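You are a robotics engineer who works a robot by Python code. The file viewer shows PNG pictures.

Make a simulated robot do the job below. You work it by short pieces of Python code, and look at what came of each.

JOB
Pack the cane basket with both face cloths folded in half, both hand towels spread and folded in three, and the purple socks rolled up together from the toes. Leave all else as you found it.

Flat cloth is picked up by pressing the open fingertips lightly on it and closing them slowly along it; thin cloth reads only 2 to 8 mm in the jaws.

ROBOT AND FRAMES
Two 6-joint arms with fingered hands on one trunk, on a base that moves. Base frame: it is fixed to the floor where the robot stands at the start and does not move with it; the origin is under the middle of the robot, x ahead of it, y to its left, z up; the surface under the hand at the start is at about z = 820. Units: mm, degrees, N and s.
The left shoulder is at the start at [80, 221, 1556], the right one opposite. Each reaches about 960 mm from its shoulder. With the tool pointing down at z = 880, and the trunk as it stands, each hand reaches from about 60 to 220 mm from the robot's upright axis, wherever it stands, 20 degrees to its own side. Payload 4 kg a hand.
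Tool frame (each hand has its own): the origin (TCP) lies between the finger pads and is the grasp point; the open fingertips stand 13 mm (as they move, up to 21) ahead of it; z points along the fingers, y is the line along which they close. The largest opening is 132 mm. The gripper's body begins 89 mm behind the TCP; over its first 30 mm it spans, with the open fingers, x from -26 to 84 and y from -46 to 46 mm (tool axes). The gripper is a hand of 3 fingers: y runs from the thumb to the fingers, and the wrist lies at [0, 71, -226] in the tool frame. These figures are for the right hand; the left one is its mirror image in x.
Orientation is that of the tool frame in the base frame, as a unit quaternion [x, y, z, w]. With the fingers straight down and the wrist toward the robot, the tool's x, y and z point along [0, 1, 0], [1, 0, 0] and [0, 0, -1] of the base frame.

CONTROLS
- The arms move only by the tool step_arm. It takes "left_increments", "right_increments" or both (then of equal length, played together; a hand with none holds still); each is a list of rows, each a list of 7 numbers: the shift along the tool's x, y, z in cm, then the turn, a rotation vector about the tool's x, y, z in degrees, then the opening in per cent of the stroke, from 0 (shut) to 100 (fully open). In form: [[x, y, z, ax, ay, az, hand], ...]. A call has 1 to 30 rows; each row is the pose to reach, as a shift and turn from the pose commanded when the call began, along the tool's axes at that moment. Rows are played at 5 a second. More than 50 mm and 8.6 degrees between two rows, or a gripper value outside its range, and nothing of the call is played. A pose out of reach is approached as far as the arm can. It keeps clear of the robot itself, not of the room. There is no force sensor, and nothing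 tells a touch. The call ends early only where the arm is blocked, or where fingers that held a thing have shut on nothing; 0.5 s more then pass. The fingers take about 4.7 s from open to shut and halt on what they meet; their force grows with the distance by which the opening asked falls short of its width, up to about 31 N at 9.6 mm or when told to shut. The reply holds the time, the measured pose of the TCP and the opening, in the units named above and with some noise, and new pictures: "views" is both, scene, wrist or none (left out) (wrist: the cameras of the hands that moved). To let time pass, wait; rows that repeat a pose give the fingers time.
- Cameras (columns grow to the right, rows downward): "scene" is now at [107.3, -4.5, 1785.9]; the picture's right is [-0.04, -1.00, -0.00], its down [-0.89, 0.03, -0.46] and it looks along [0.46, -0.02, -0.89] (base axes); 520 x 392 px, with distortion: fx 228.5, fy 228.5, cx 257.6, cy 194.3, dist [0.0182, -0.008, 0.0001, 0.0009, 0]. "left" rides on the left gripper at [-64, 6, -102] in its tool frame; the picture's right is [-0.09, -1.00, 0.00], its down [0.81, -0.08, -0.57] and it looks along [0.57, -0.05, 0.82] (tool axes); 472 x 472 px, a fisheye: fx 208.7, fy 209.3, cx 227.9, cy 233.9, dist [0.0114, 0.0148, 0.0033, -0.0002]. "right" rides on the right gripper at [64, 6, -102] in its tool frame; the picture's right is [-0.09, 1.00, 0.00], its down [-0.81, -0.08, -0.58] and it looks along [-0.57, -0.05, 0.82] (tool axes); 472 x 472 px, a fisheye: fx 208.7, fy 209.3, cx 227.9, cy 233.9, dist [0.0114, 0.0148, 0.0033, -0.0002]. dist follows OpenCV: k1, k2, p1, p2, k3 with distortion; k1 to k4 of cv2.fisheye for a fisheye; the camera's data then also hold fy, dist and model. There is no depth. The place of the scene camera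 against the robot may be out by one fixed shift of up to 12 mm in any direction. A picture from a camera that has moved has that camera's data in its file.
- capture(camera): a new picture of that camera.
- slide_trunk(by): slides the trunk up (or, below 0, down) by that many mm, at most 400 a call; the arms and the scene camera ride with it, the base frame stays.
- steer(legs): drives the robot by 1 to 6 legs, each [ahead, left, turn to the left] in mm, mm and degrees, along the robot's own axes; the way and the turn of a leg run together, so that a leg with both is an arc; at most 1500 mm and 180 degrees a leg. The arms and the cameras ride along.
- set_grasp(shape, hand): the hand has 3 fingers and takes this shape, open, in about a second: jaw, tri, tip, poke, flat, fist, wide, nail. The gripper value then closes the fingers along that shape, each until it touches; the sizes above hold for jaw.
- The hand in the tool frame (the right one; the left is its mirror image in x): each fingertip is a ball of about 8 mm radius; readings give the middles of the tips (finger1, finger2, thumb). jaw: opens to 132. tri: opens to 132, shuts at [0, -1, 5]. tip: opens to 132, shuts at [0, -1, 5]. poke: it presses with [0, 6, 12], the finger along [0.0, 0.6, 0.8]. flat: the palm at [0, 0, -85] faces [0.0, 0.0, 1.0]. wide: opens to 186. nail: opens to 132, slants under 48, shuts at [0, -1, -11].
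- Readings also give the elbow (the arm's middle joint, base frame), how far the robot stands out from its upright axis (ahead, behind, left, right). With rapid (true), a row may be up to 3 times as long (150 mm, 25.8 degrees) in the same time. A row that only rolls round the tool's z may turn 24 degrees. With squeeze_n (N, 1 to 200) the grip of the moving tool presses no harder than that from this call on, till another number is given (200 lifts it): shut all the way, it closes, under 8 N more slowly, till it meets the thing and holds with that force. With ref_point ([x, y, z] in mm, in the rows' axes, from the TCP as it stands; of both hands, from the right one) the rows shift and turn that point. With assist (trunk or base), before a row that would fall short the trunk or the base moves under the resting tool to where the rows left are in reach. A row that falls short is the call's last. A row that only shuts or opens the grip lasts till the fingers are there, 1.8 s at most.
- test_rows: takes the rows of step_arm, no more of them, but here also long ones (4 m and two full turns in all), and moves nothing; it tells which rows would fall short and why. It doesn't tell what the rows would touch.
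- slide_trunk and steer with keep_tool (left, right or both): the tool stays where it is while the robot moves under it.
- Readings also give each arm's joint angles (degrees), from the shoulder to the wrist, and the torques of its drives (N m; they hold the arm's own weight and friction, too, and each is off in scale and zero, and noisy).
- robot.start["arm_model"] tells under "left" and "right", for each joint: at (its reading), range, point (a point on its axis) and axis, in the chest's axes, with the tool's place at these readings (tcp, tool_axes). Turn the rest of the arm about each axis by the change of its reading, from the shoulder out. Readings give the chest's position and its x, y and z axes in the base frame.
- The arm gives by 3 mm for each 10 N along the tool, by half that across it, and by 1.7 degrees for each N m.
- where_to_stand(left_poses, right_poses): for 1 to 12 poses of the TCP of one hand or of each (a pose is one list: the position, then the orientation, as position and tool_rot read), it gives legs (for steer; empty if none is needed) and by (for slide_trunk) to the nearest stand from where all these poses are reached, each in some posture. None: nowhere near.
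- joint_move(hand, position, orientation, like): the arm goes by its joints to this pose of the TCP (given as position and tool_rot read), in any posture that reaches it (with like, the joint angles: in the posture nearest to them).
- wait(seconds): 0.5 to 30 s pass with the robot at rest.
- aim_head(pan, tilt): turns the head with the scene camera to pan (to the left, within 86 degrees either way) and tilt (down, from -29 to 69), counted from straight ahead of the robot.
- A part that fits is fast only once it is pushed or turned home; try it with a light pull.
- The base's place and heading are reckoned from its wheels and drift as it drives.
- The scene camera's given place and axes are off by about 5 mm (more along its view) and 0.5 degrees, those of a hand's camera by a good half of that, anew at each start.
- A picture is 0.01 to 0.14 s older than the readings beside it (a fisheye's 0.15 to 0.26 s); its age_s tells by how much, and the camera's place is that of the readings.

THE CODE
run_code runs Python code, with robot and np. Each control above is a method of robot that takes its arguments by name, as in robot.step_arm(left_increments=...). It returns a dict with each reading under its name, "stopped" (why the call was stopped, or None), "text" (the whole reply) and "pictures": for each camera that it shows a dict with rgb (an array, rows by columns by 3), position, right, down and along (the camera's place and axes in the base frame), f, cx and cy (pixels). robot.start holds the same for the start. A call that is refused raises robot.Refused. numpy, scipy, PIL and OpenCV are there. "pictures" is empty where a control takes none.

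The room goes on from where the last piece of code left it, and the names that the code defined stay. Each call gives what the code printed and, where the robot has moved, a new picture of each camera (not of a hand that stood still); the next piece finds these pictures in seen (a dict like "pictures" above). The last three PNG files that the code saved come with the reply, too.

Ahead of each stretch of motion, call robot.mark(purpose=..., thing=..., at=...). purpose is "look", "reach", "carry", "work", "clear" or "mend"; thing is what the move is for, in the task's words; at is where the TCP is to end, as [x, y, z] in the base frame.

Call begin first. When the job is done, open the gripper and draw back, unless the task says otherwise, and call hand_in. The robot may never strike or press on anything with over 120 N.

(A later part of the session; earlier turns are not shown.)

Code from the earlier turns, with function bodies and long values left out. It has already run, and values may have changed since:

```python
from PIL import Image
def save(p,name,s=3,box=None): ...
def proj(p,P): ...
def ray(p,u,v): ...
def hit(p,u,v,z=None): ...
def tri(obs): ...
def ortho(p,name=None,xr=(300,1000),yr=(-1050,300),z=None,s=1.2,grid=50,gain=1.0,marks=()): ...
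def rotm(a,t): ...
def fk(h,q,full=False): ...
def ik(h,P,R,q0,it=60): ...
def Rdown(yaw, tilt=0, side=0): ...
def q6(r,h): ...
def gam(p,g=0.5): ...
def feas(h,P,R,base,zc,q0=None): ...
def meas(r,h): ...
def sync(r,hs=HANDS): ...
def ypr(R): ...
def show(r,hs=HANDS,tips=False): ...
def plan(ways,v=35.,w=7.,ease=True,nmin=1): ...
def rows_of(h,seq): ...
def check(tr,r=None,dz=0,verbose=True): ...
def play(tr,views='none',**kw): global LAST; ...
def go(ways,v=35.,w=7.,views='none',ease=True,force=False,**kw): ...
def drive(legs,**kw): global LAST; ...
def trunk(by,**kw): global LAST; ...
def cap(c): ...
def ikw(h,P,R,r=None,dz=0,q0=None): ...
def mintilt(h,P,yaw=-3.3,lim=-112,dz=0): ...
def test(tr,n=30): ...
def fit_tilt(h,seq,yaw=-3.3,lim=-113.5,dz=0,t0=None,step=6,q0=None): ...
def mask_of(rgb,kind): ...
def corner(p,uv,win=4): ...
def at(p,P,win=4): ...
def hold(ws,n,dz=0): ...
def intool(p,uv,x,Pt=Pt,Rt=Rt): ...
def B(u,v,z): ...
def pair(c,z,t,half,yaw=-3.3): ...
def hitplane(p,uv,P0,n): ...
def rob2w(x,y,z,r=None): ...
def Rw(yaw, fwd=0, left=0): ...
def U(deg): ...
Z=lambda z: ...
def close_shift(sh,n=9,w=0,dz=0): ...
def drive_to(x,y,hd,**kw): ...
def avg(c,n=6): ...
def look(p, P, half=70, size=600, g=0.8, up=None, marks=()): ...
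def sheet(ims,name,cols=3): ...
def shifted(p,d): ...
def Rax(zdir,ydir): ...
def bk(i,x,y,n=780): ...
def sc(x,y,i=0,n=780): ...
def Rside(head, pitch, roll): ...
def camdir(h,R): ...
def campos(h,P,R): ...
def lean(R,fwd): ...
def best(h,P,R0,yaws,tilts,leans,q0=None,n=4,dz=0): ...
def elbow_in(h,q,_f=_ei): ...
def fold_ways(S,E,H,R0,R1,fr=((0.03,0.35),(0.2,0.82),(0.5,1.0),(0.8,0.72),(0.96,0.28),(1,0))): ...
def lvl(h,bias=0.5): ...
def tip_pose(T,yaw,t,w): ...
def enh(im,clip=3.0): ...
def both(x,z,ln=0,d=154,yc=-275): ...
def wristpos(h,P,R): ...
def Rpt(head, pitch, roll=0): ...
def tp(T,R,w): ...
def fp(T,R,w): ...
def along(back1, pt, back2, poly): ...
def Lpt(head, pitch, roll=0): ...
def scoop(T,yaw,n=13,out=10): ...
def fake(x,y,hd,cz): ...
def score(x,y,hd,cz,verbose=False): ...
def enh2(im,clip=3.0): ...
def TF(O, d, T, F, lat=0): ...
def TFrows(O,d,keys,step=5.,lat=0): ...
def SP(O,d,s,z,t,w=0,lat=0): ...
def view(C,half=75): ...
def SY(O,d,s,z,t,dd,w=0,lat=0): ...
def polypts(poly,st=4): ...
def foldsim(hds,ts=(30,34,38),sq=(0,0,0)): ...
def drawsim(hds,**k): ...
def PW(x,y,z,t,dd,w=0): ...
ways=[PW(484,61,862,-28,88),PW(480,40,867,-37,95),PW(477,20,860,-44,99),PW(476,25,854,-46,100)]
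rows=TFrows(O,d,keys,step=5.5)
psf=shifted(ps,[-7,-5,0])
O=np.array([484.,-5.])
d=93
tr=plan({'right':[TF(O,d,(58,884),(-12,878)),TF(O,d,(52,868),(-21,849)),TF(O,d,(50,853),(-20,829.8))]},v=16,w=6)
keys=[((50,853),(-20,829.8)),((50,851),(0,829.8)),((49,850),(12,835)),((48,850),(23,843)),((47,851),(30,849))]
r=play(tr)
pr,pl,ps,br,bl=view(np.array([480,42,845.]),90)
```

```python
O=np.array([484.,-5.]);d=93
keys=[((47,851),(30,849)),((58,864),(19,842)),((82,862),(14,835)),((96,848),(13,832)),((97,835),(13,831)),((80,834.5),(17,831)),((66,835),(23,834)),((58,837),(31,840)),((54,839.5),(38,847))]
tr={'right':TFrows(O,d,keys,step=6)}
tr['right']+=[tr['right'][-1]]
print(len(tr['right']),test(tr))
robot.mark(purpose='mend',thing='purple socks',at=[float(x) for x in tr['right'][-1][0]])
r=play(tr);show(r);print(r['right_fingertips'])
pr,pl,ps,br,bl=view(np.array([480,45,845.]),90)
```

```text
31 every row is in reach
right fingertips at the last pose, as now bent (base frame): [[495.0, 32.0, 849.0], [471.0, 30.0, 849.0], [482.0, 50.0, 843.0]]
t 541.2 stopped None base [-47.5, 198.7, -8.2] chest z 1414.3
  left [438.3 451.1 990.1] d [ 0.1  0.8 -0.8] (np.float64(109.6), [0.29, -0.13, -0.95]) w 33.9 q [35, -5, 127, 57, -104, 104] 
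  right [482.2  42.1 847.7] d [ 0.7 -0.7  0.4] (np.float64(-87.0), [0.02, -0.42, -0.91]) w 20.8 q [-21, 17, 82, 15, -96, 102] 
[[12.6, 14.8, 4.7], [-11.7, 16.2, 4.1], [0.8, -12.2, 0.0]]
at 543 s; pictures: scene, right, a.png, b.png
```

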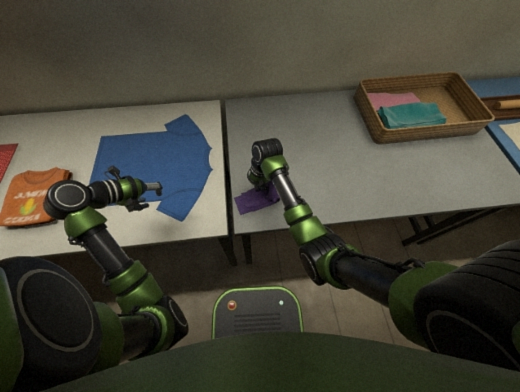

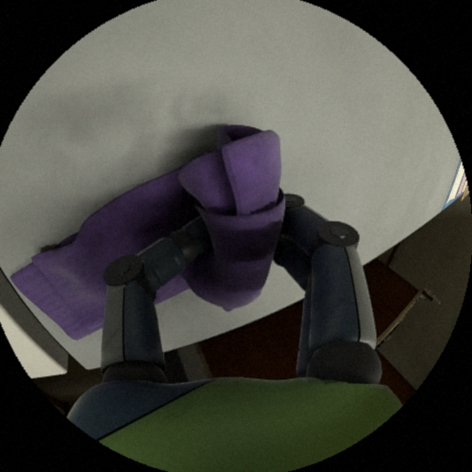

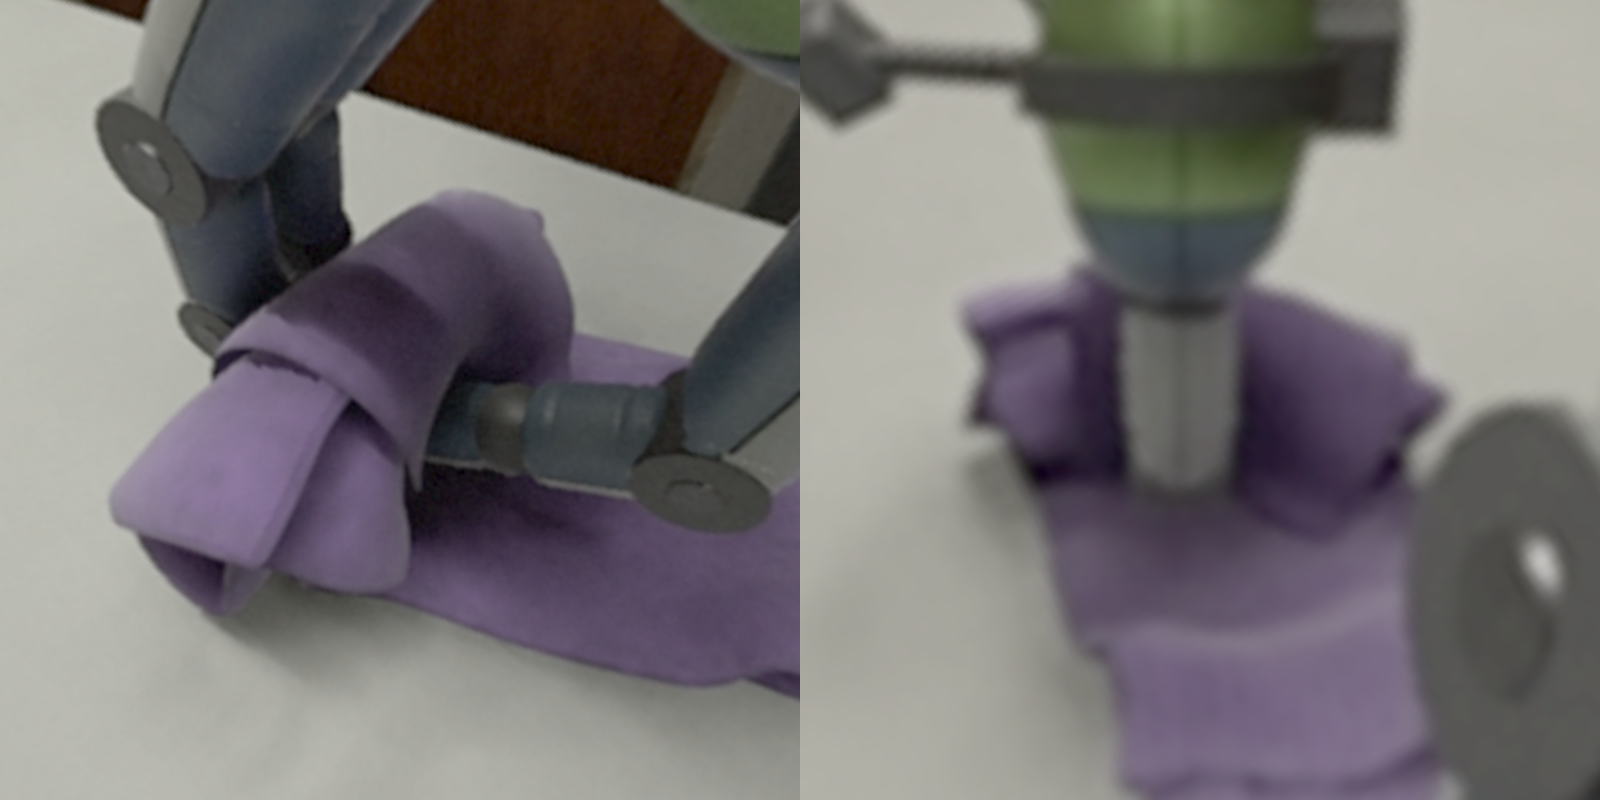

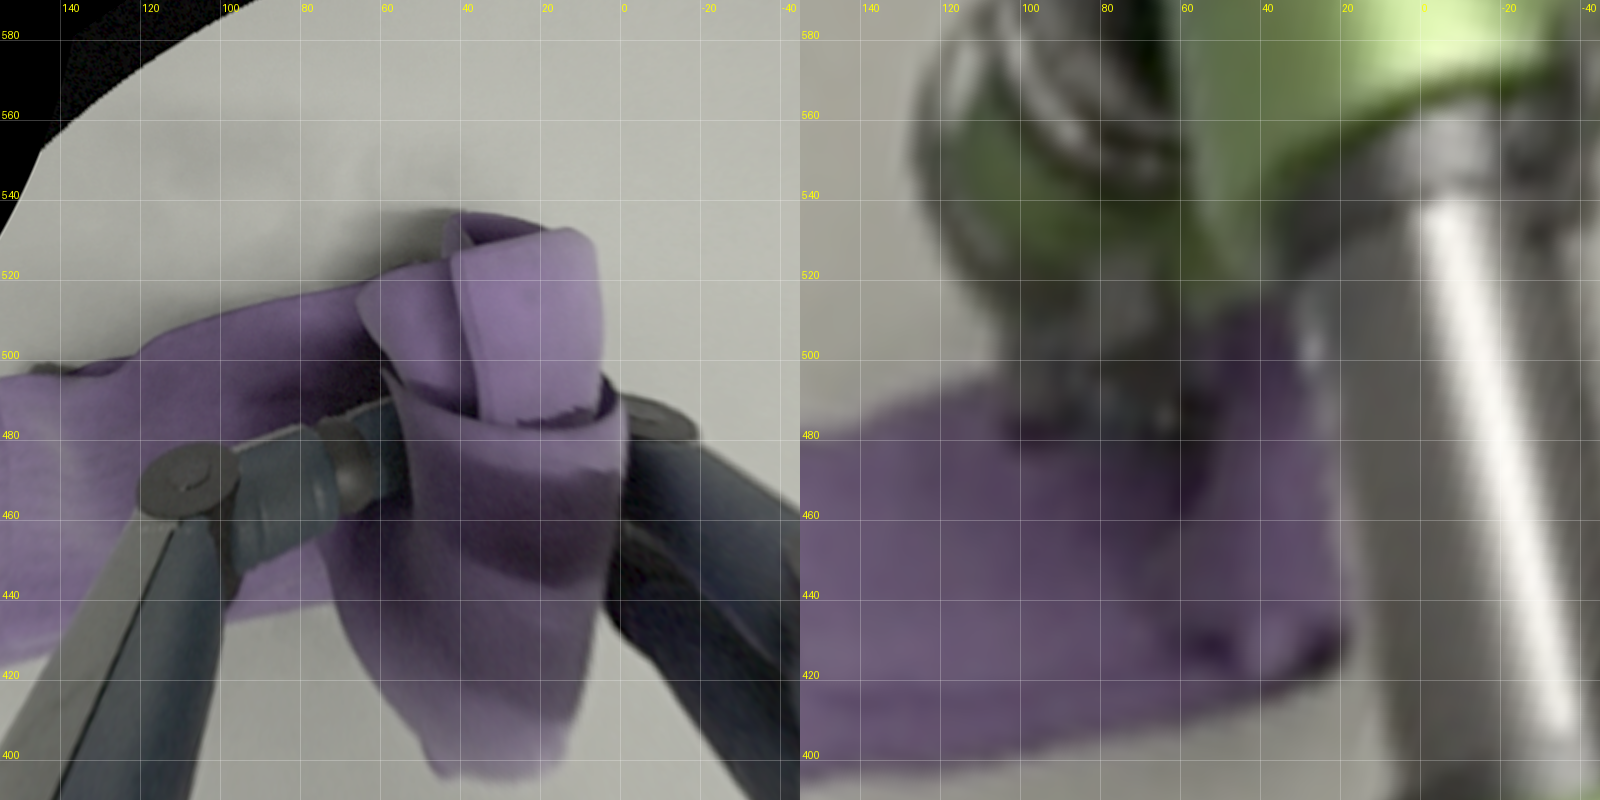

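```python
ways=[PW(482,35,860,-35,95),PW(484,12,863,-48,99),PW(484,6,856,-48,100),PW(482,22,853,-46,101)]
tr=plan({'right':ways},v=8,w=5)
print(len(tr['right']),test(tr))
robot.mark(purpose='work',thing='purple socks',at=[482,22,853])
r=play(tr);show(r);print(r['right_fingertips'])
pr,pl,ps,br,bl=view(np.array([480,35,845.]),95)
```

```text
10 every row is in reach
right fingertips at the last pose, as now bent (base frame): [[497.0, 11.0, 861.0], [473.0, 5.0, 861.0], [481.0, 30.0, 844.0]]
t 545.9 stopped None base [-47.5, 198.7, -8.2] chest z 1414.3
  left [438.2 451.2 990.1] d [ 0.   0.9 -0.8] (np.float64(109.6), [0.29, -0.13, -0.95]) w 33.9 q [35, -5, 127, 57, -104, 104] 
  right [482.5  20.6 852.6] d [ 0.5 -1.4 -0.4] (np.float64(-79.0), [0.13, -0.71, -0.7]) w 20.4 q [-28, 16, 79, -6, -97, 98] 
[[12.1, 16.2, 4.5], [-12.1, 17.4, 4.6], [0.1, -10.5, -0.6]]
at 548 s; pictures: scene, right, a.png, b.png
```

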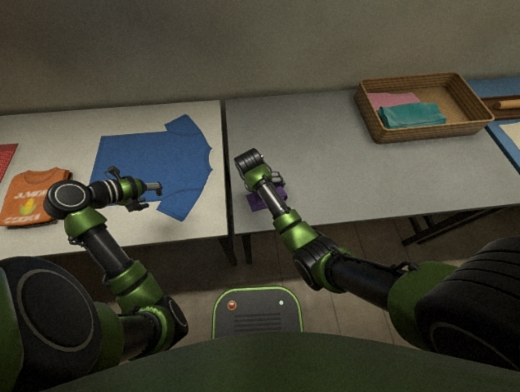

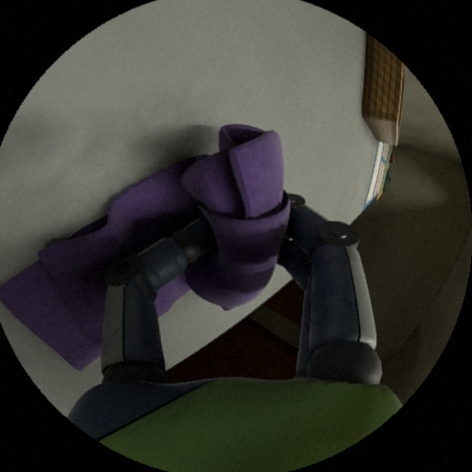

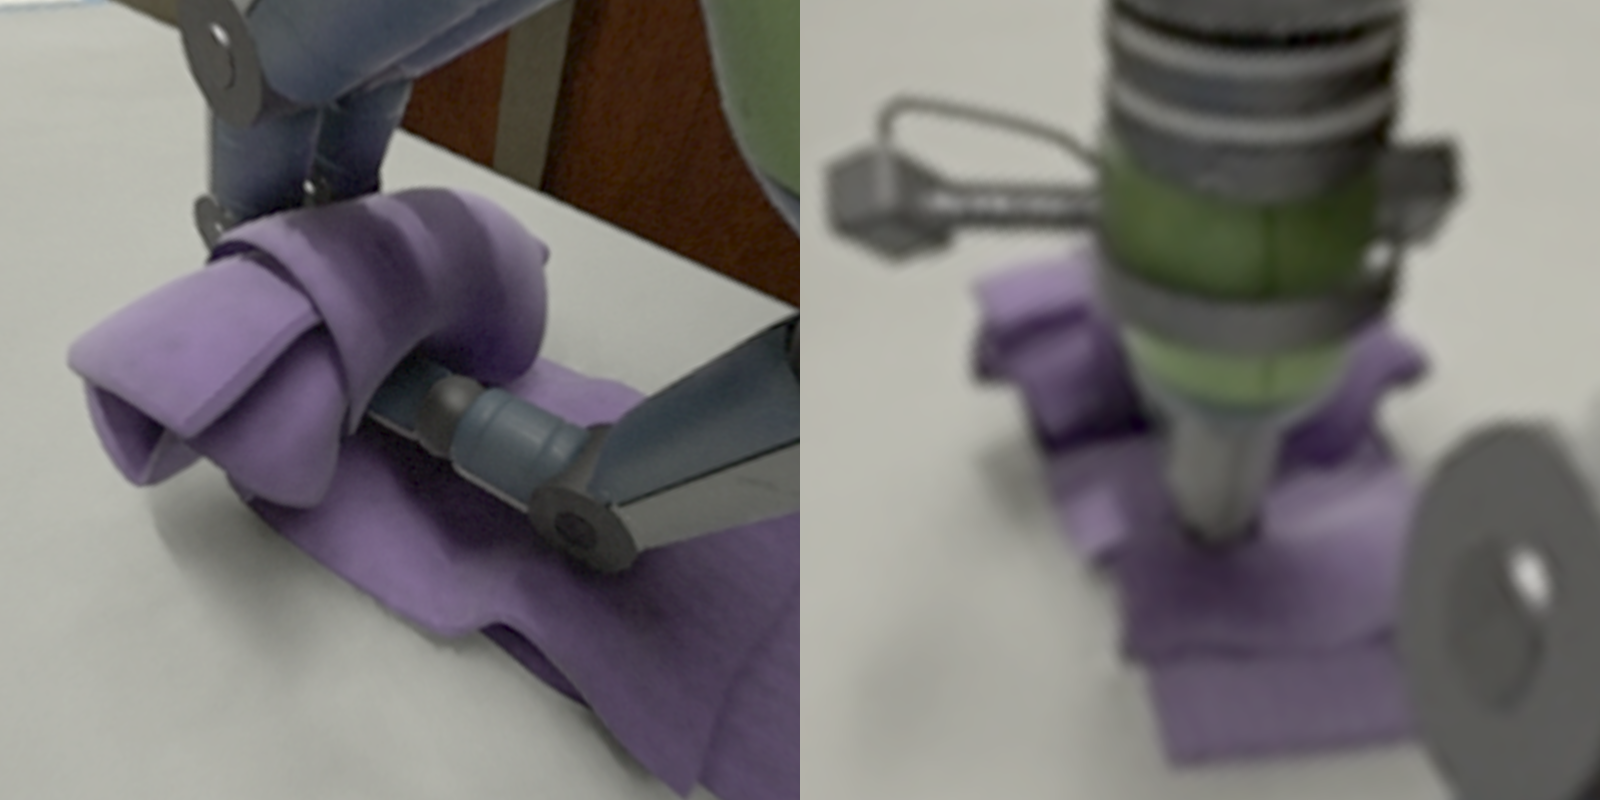

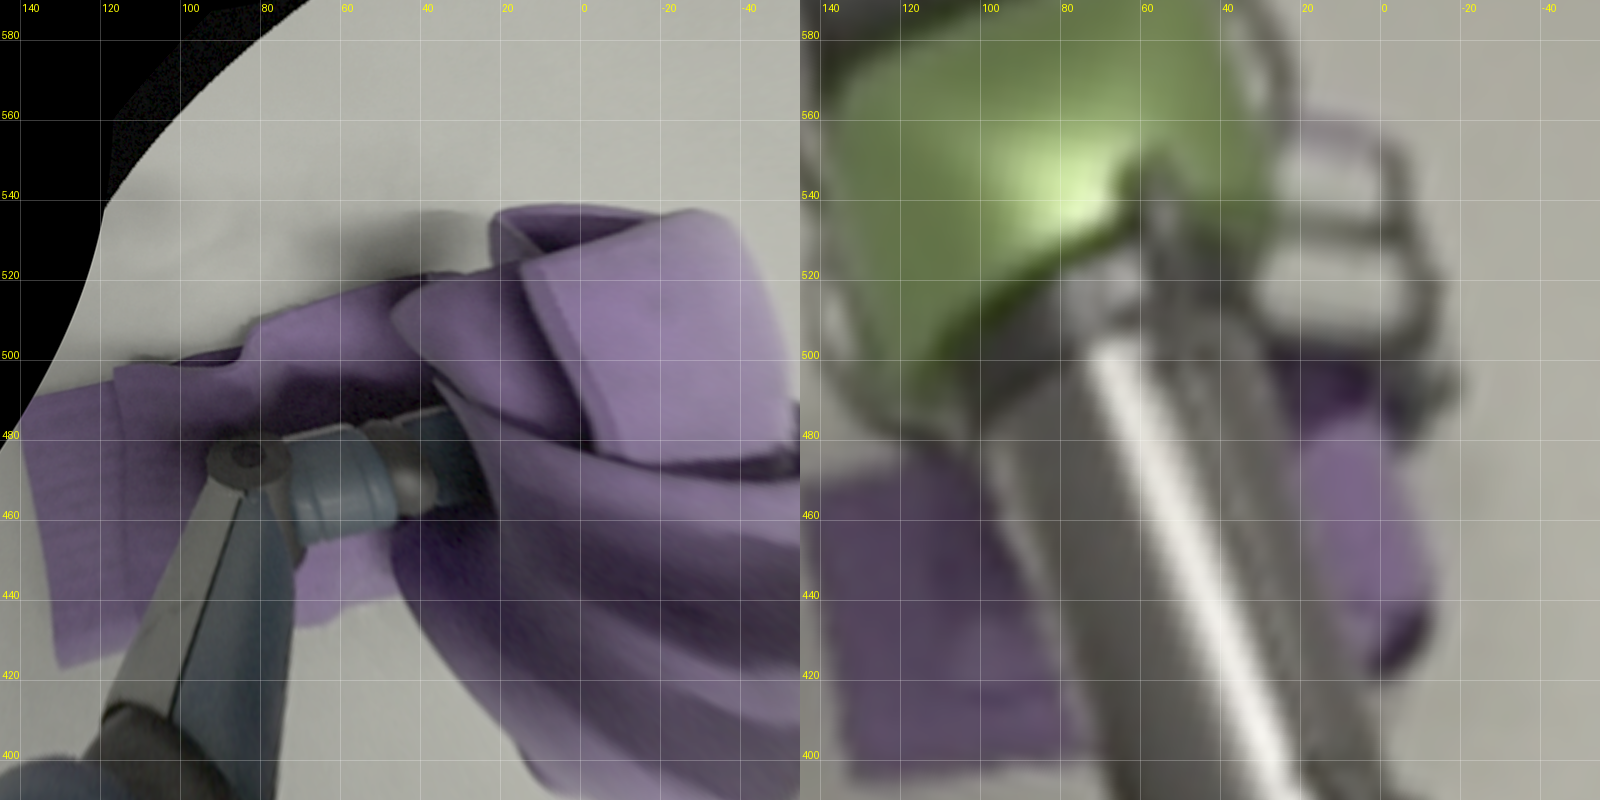

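```python
O=np.array([482.,22.]);d=101
keys=[((2.8,843.6),(-9.3,856.2)),((26,843),(-12,866)),((52,843.5),(6,868)),((71,846),(23,864)),((77,853),(31,861)),((77,869),(24,876)),((72,888),(-6,889))]
rows=TFrows(O,d,keys,step=6)
tr={'right':rows};print(len(rows),test(tr))
robot.mark(purpose='work',thing='purple socks',at=[float(x) for x in rows[-1][0]])
r=play(tr);show(r)
pr,pl,ps,br,bl=view(np.array([476,55,840.]),95)
psf=shifted(ps,[-7,-5,0])
ortho(dict(psf,rgb=gam(psf,0.55)),'c.png',xr=(360,580),yr=(-60,240),z=826,s=4,grid=20)
```

```text
24 every row is in reach
right fingertips at the last pose, as now bent (base frame): [[491.0, 40.0, 888.0], [468.0, 35.0, 888.0], [474.0, 64.0, 894.0]]
t 553.3 stopped None base [-47.5, 198.7, -8.2] chest z 1414.3
  left [438.2 450.7 990.2] d [ 0.   0.4 -0.7] (np.float64(109.6), [0.29, -0.13, -0.95]) w 33.9 q [35, -5, 127, 57, -104, 104] 
  right [476.2  53.5 892.7] d [ 0.5 -1.  -0.3] (np.float64(-78.9), [0.0, -0.02, -1.0]) w 59.9 q [-11, 17, 89, 41, -107, 93]
at 553 s; pictures: scene, right, a.png, b.png, c.png
```

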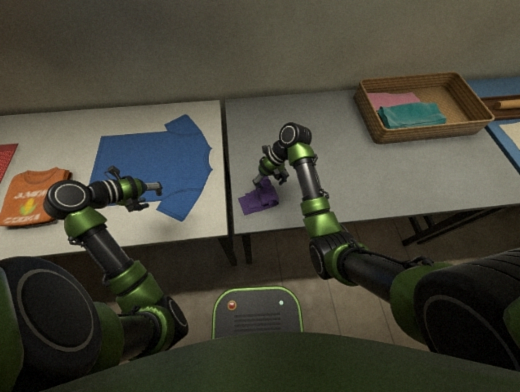

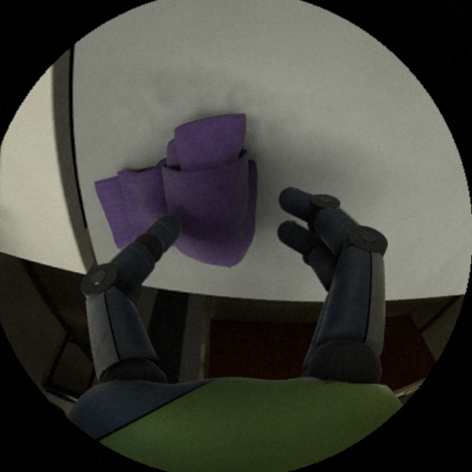

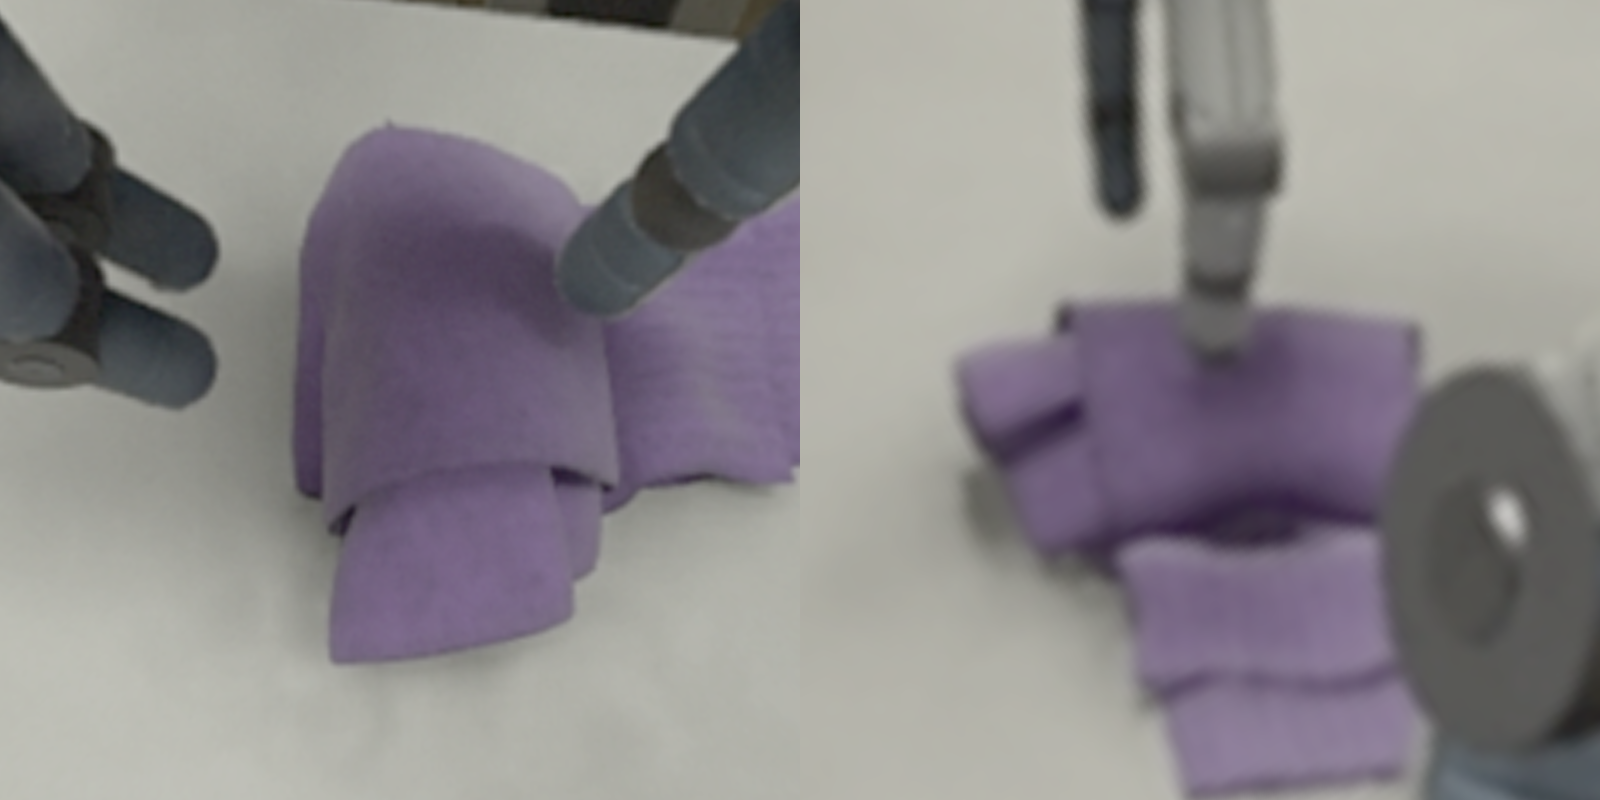

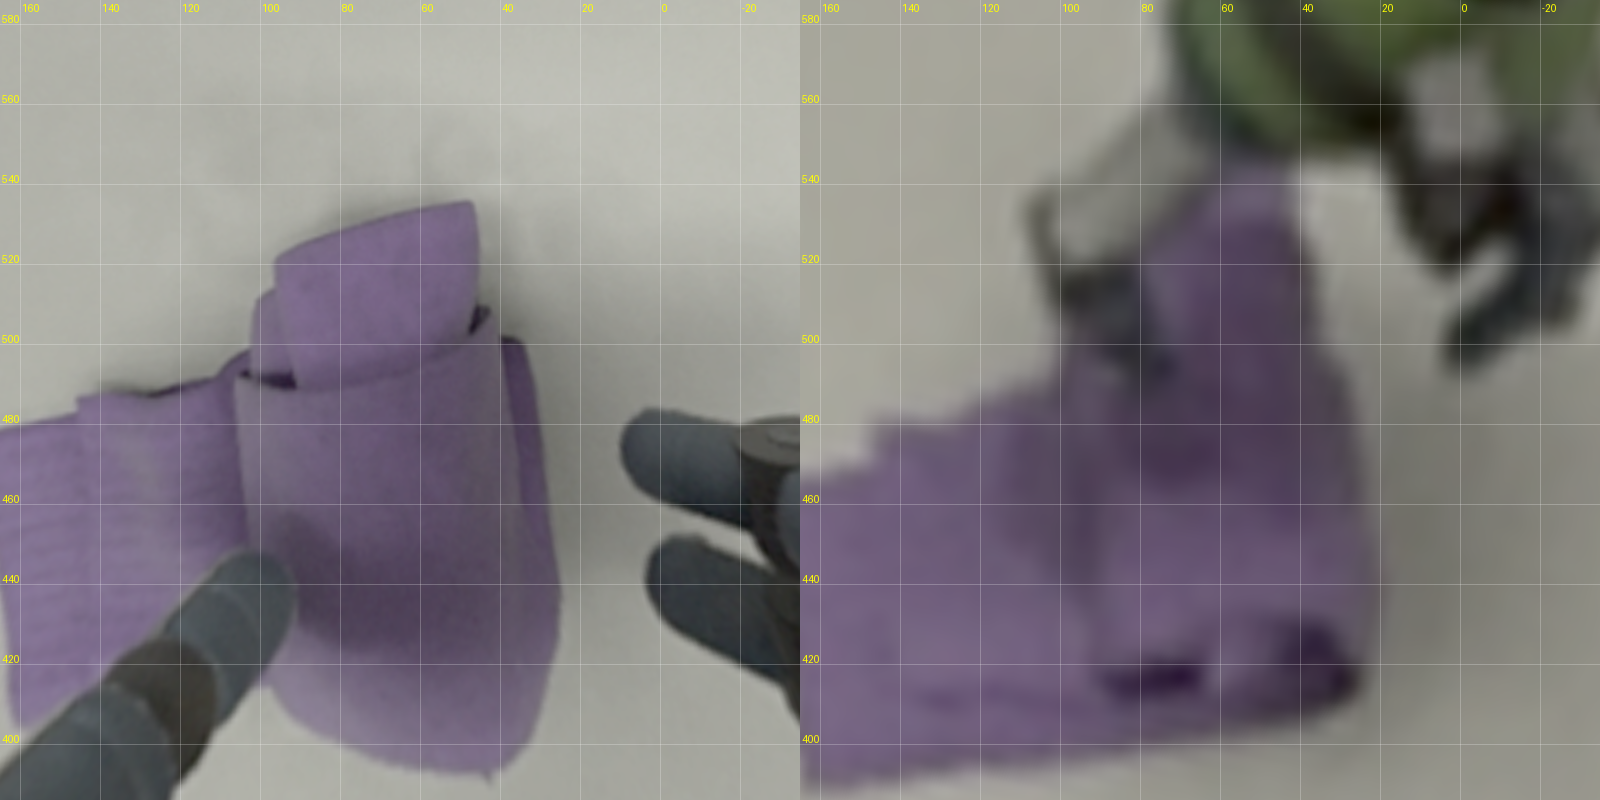

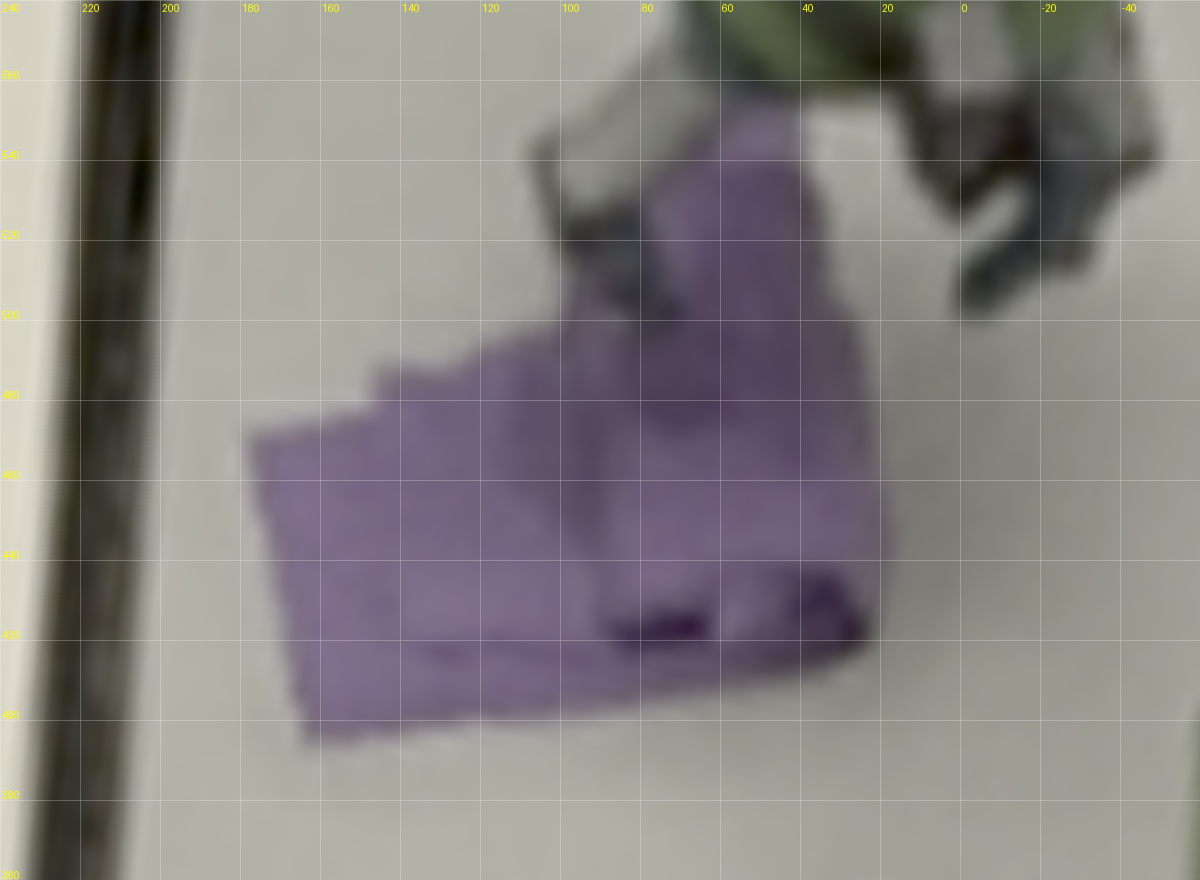

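```python
O=np.array([474.,24.]);d=98
tr=plan({'right':[TF(O,d,(84,880),(-12,876)),TF(O,d,(87,855),(-16,850)),TF(O,d,(86,835.2),(-15,830.5))]},v=16,w=6)
keys=[((86,835.2),(-15,830.5)),((81,835),(5,830.5)),((75,835),(21,833.5)),((70,836.5),(35,840)),((67,838.5),(46,847)),((66,840),(51.5,850.5))]
tr['right']+=TFrows(O,d,keys,step=5.2)
tr['right']+=[tr['right'][-1]]
print(len(tr['right']),test(tr))
robot.mark(purpose='reach',thing='purple socks',at=[float(x) for x in tr['right'][-1][0]])
r=play(tr);show(r);print(r['right_fingertips'])
pr,pl,ps,br,bl=view(np.array([468,85,848.]),90)
```

```text
25 every row is in reach
right fingertips at the last pose, as now bent (base frame): [[483.0, 53.0, 867.0], [459.0, 49.0, 867.0], [462.0, 113.0, 823.0]]
t 558.7 stopped None base [-47.5, 198.7, -8.2] chest z 1414.3
  left [438.3 451.3 990.1] d [ 0.1  1.  -0.8] (np.float64(109.6), [0.29, -0.13, -0.95]) w 33.9 q [35, -5, 127, 57, -104, 104] 
  right [466.   84.5 848.7] d [ 0.5 -0.3 -0.2] (np.float64(-81.8), [0.08, -0.58, -0.81]) w 17.2 q [-31, 17, 80, 4, -96, 106] 
[[12.2, 15.7, 4.4], [-12.1, 15.8, 4.0], [0.5, -8.3, -1.3]]
at 559 s; pictures: scene, right, a.png, b.png
```

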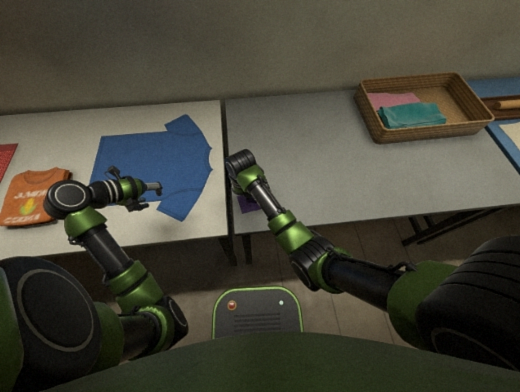

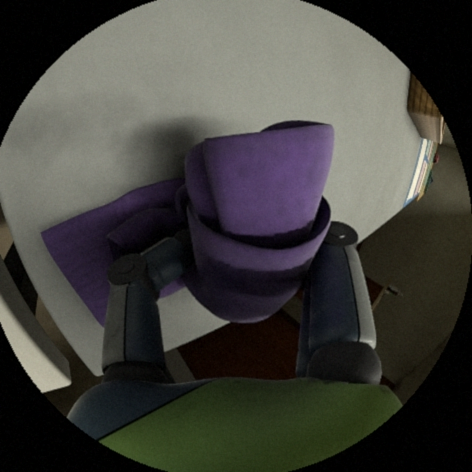

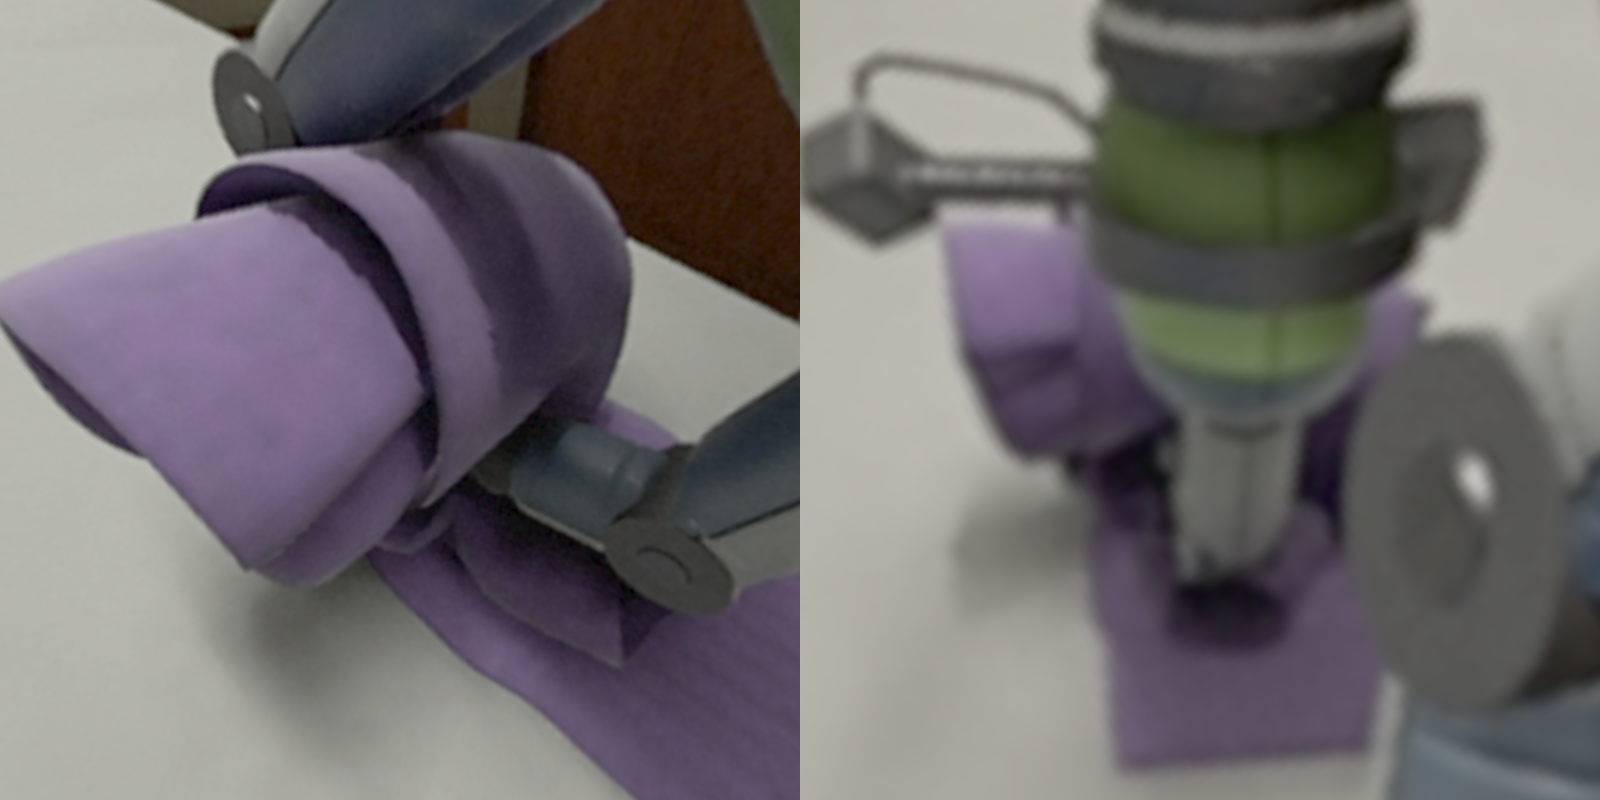

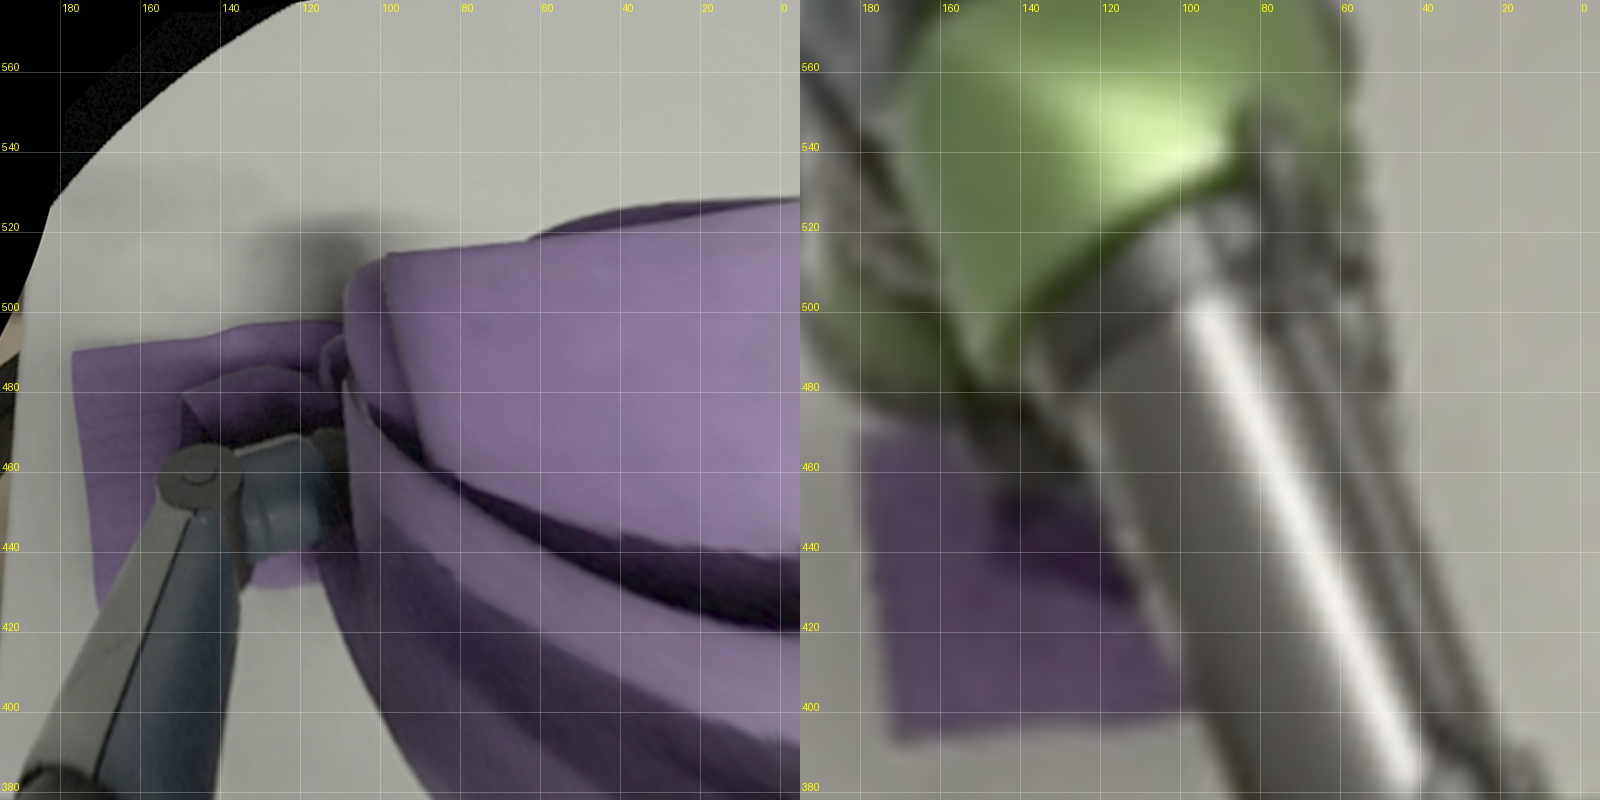

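```python
ways=[PW(469,62,857,-46,99),PW(472,40,855,-48,100),PW(470,52,852,-46,100)]
tr=plan({'right':ways},v=9,w=5)
O=np.array([470.,52.]);d=100
keys=[((2.8,842.6),(-9.3,855.2)),((26,842),(-11,865)),((52,842.5),(8,867)),((73,845),(27,865)),((84,851),(38,863)),((86,870),(32,879)),((82,891),(2,893))]
tr['right']+=TFrows(O,d,keys,step=6)
print(len(tr['right']),test(tr))
robot.mark(purpose='work',thing='purple socks',at=[float(x) for x in tr['right'][-1][0]])
r=play(tr);show(r)
pr,pl,ps,br,bl=view(np.array([466,95,842.]),95)
psf=shifted(ps,[-7,-5,0])
ortho(dict(psf,rgb=gam(psf,0.55)),'c.png',xr=(360,580),yr=(-40,260),z=826,s=4,grid=20)
```

```text
35 every row is in reach
right fingertips at the last pose, as now bent (base frame): [[475.0, 94.0, 879.0], [452.0, 90.0, 879.0], [459.0, 115.0, 882.0]]
t 566.9 stopped None base [-47.5, 198.7, -8.2] chest z 1414.3
  left [438.2 450.9 990.2] d [ 0.   0.6 -0.7] (np.float64(109.6), [0.29, -0.13, -0.95]) w 33.9 q [35, -5, 127, 57, -104, 104] 
  right [463.2  92.8 896.6] d [ 0.5 -0.7  0.1] (np.float64(-79.9), [0.0, -0.02, -1.0]) w 61.8 q [-16, 15, 92, 40, -104, 99]
at 567 s; pictures: scene, right, a.png, b.png, c.png
```

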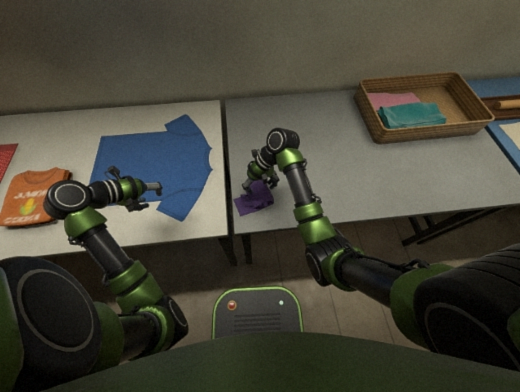

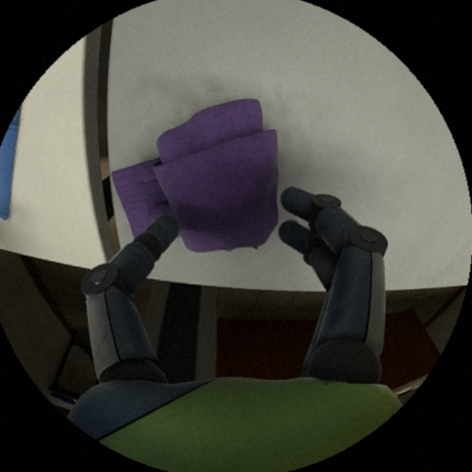

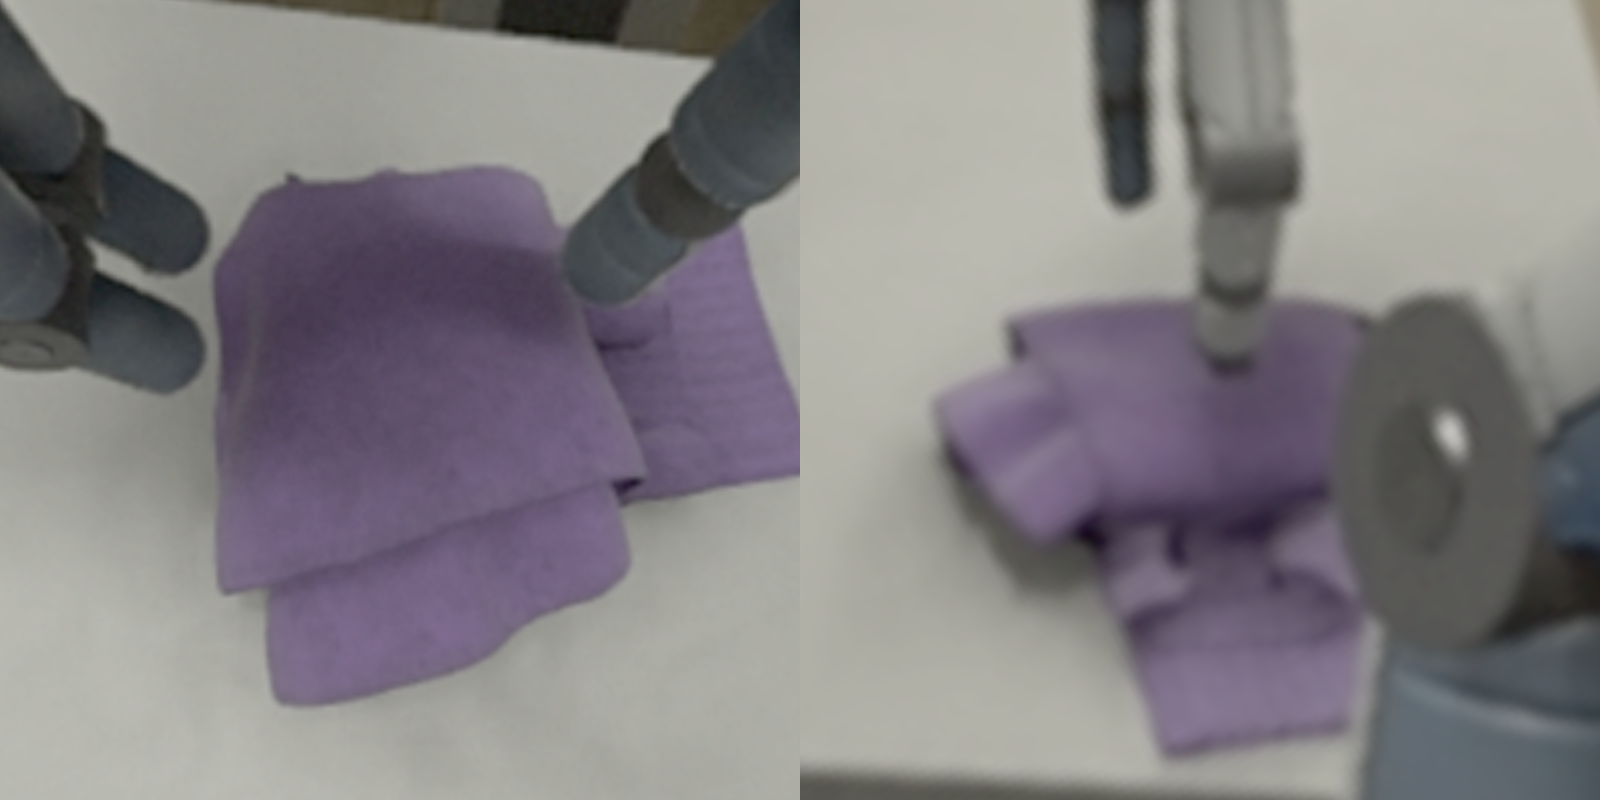

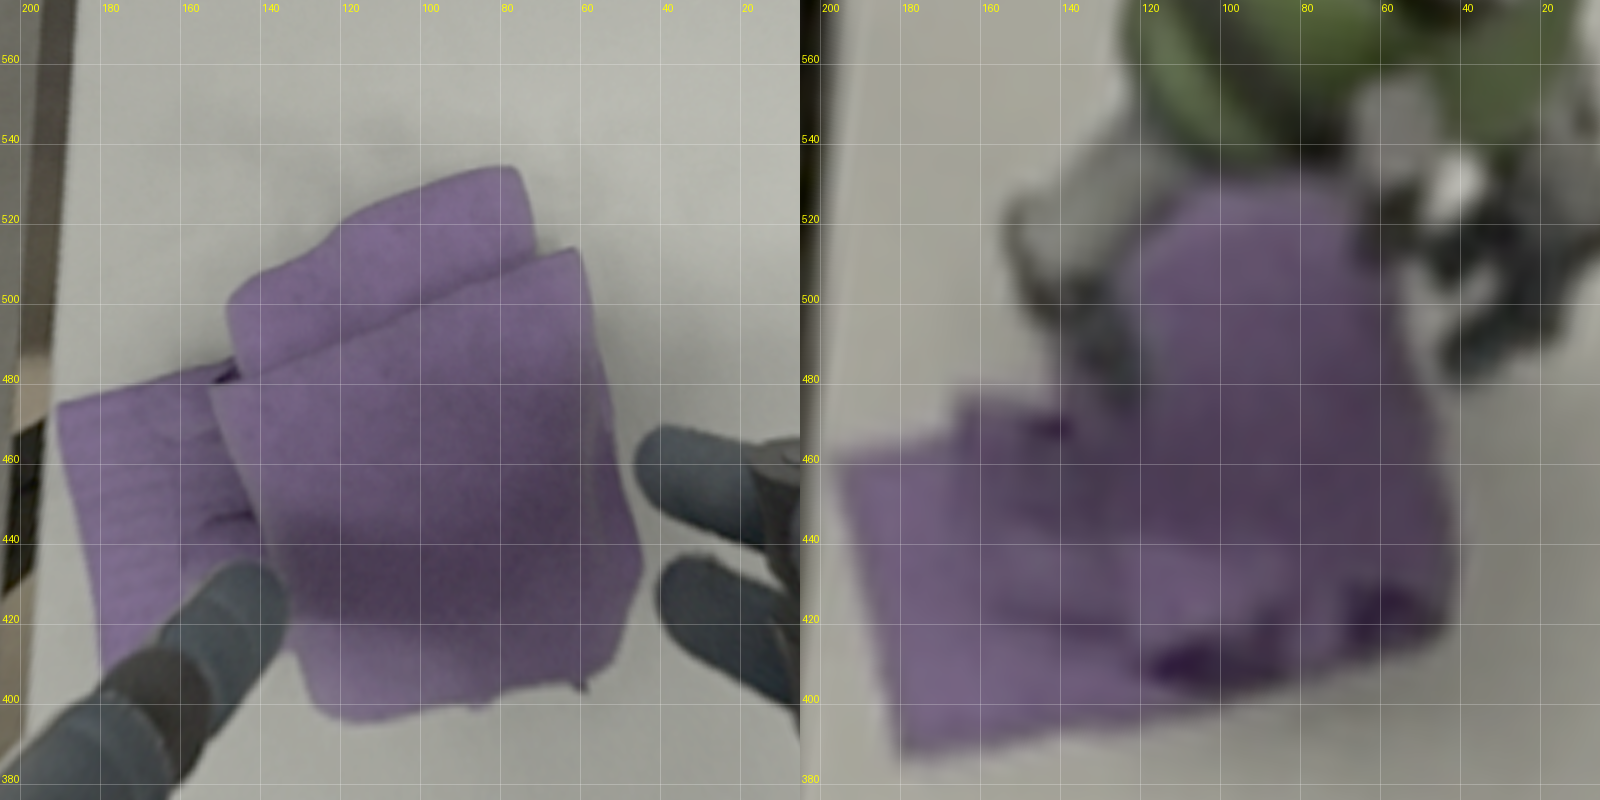

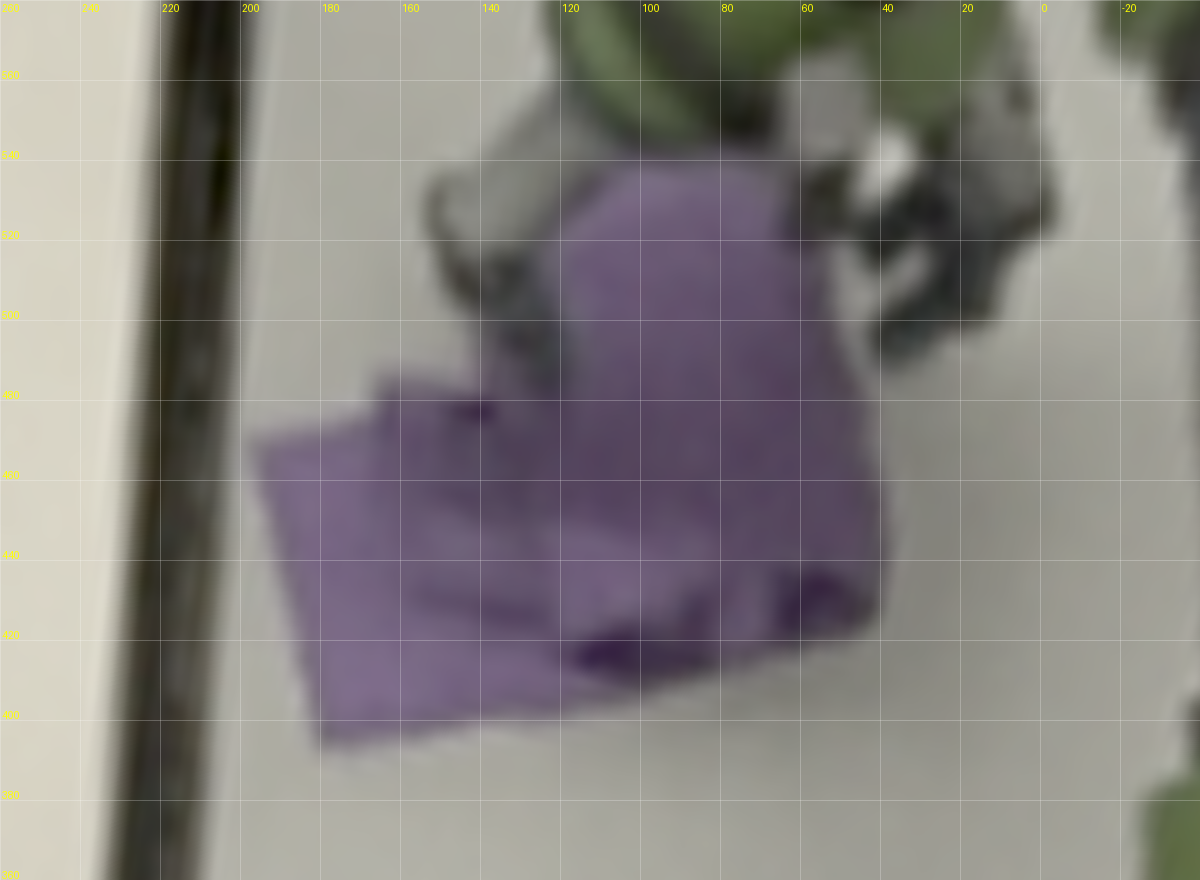

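```python
O=np.array([475.,53.]);d=103
tr=plan({'right':[TF(O,d,(72,884),(-14,868)),TF(O,d,(68,871),(-16,830.8))]},v=14,w=6)
keys=[((68,871),(-16,830.8)),((66,863),(8,830.3)),((63,857),(24,831)),((60,853.5),(35,835.5)),((57,852),(42.8,842))]
tr['right']+=TFrows(O,d,keys,step=5.2)
tr['right']+=[tr['right'][-1]]
print(len(tr['right']),test(tr))
robot.mark(purpose='reach',thing='purple socks',at=[float(x) for x in tr['right'][-1][0]])
if 'every row' in test(tr):
    r=play(tr);show(r);print(r['right_fingertips'])
    pr,pl,ps,br,bl=view(np.array([464,105,846.]),90)
```

```text
22 every row is in reach
right fingertips at the last pose, as now bent (base frame): [[483.0, 74.0, 823.0], [460.0, 68.0, 824.0], [457.0, 133.0, 870.0]]
t 571.7 stopped None base [-47.5, 198.7, -8.2] chest z 1414.3
  left [438.2 450.7 990.2] d [ 0.   0.4 -0.7] (np.float64(109.6), [0.29, -0.13, -0.95]) w 33.9 q [35, -5, 127, 57, -104, 104] 
  right [464.4  98.  850.4] d [ 0.  -1.1 -0.3] (np.float64(-77.4), [-0.14, 0.56, -0.82]) w 20.3 q [-2, 21, 61, 72, -106, 78] 
[[12.5, 13.0, 2.6], [-11.2, 12.6, 2.9], [-0.2, -12.9, 1.0]]
at 572 s; pictures: scene, right, a.png, b.png
```

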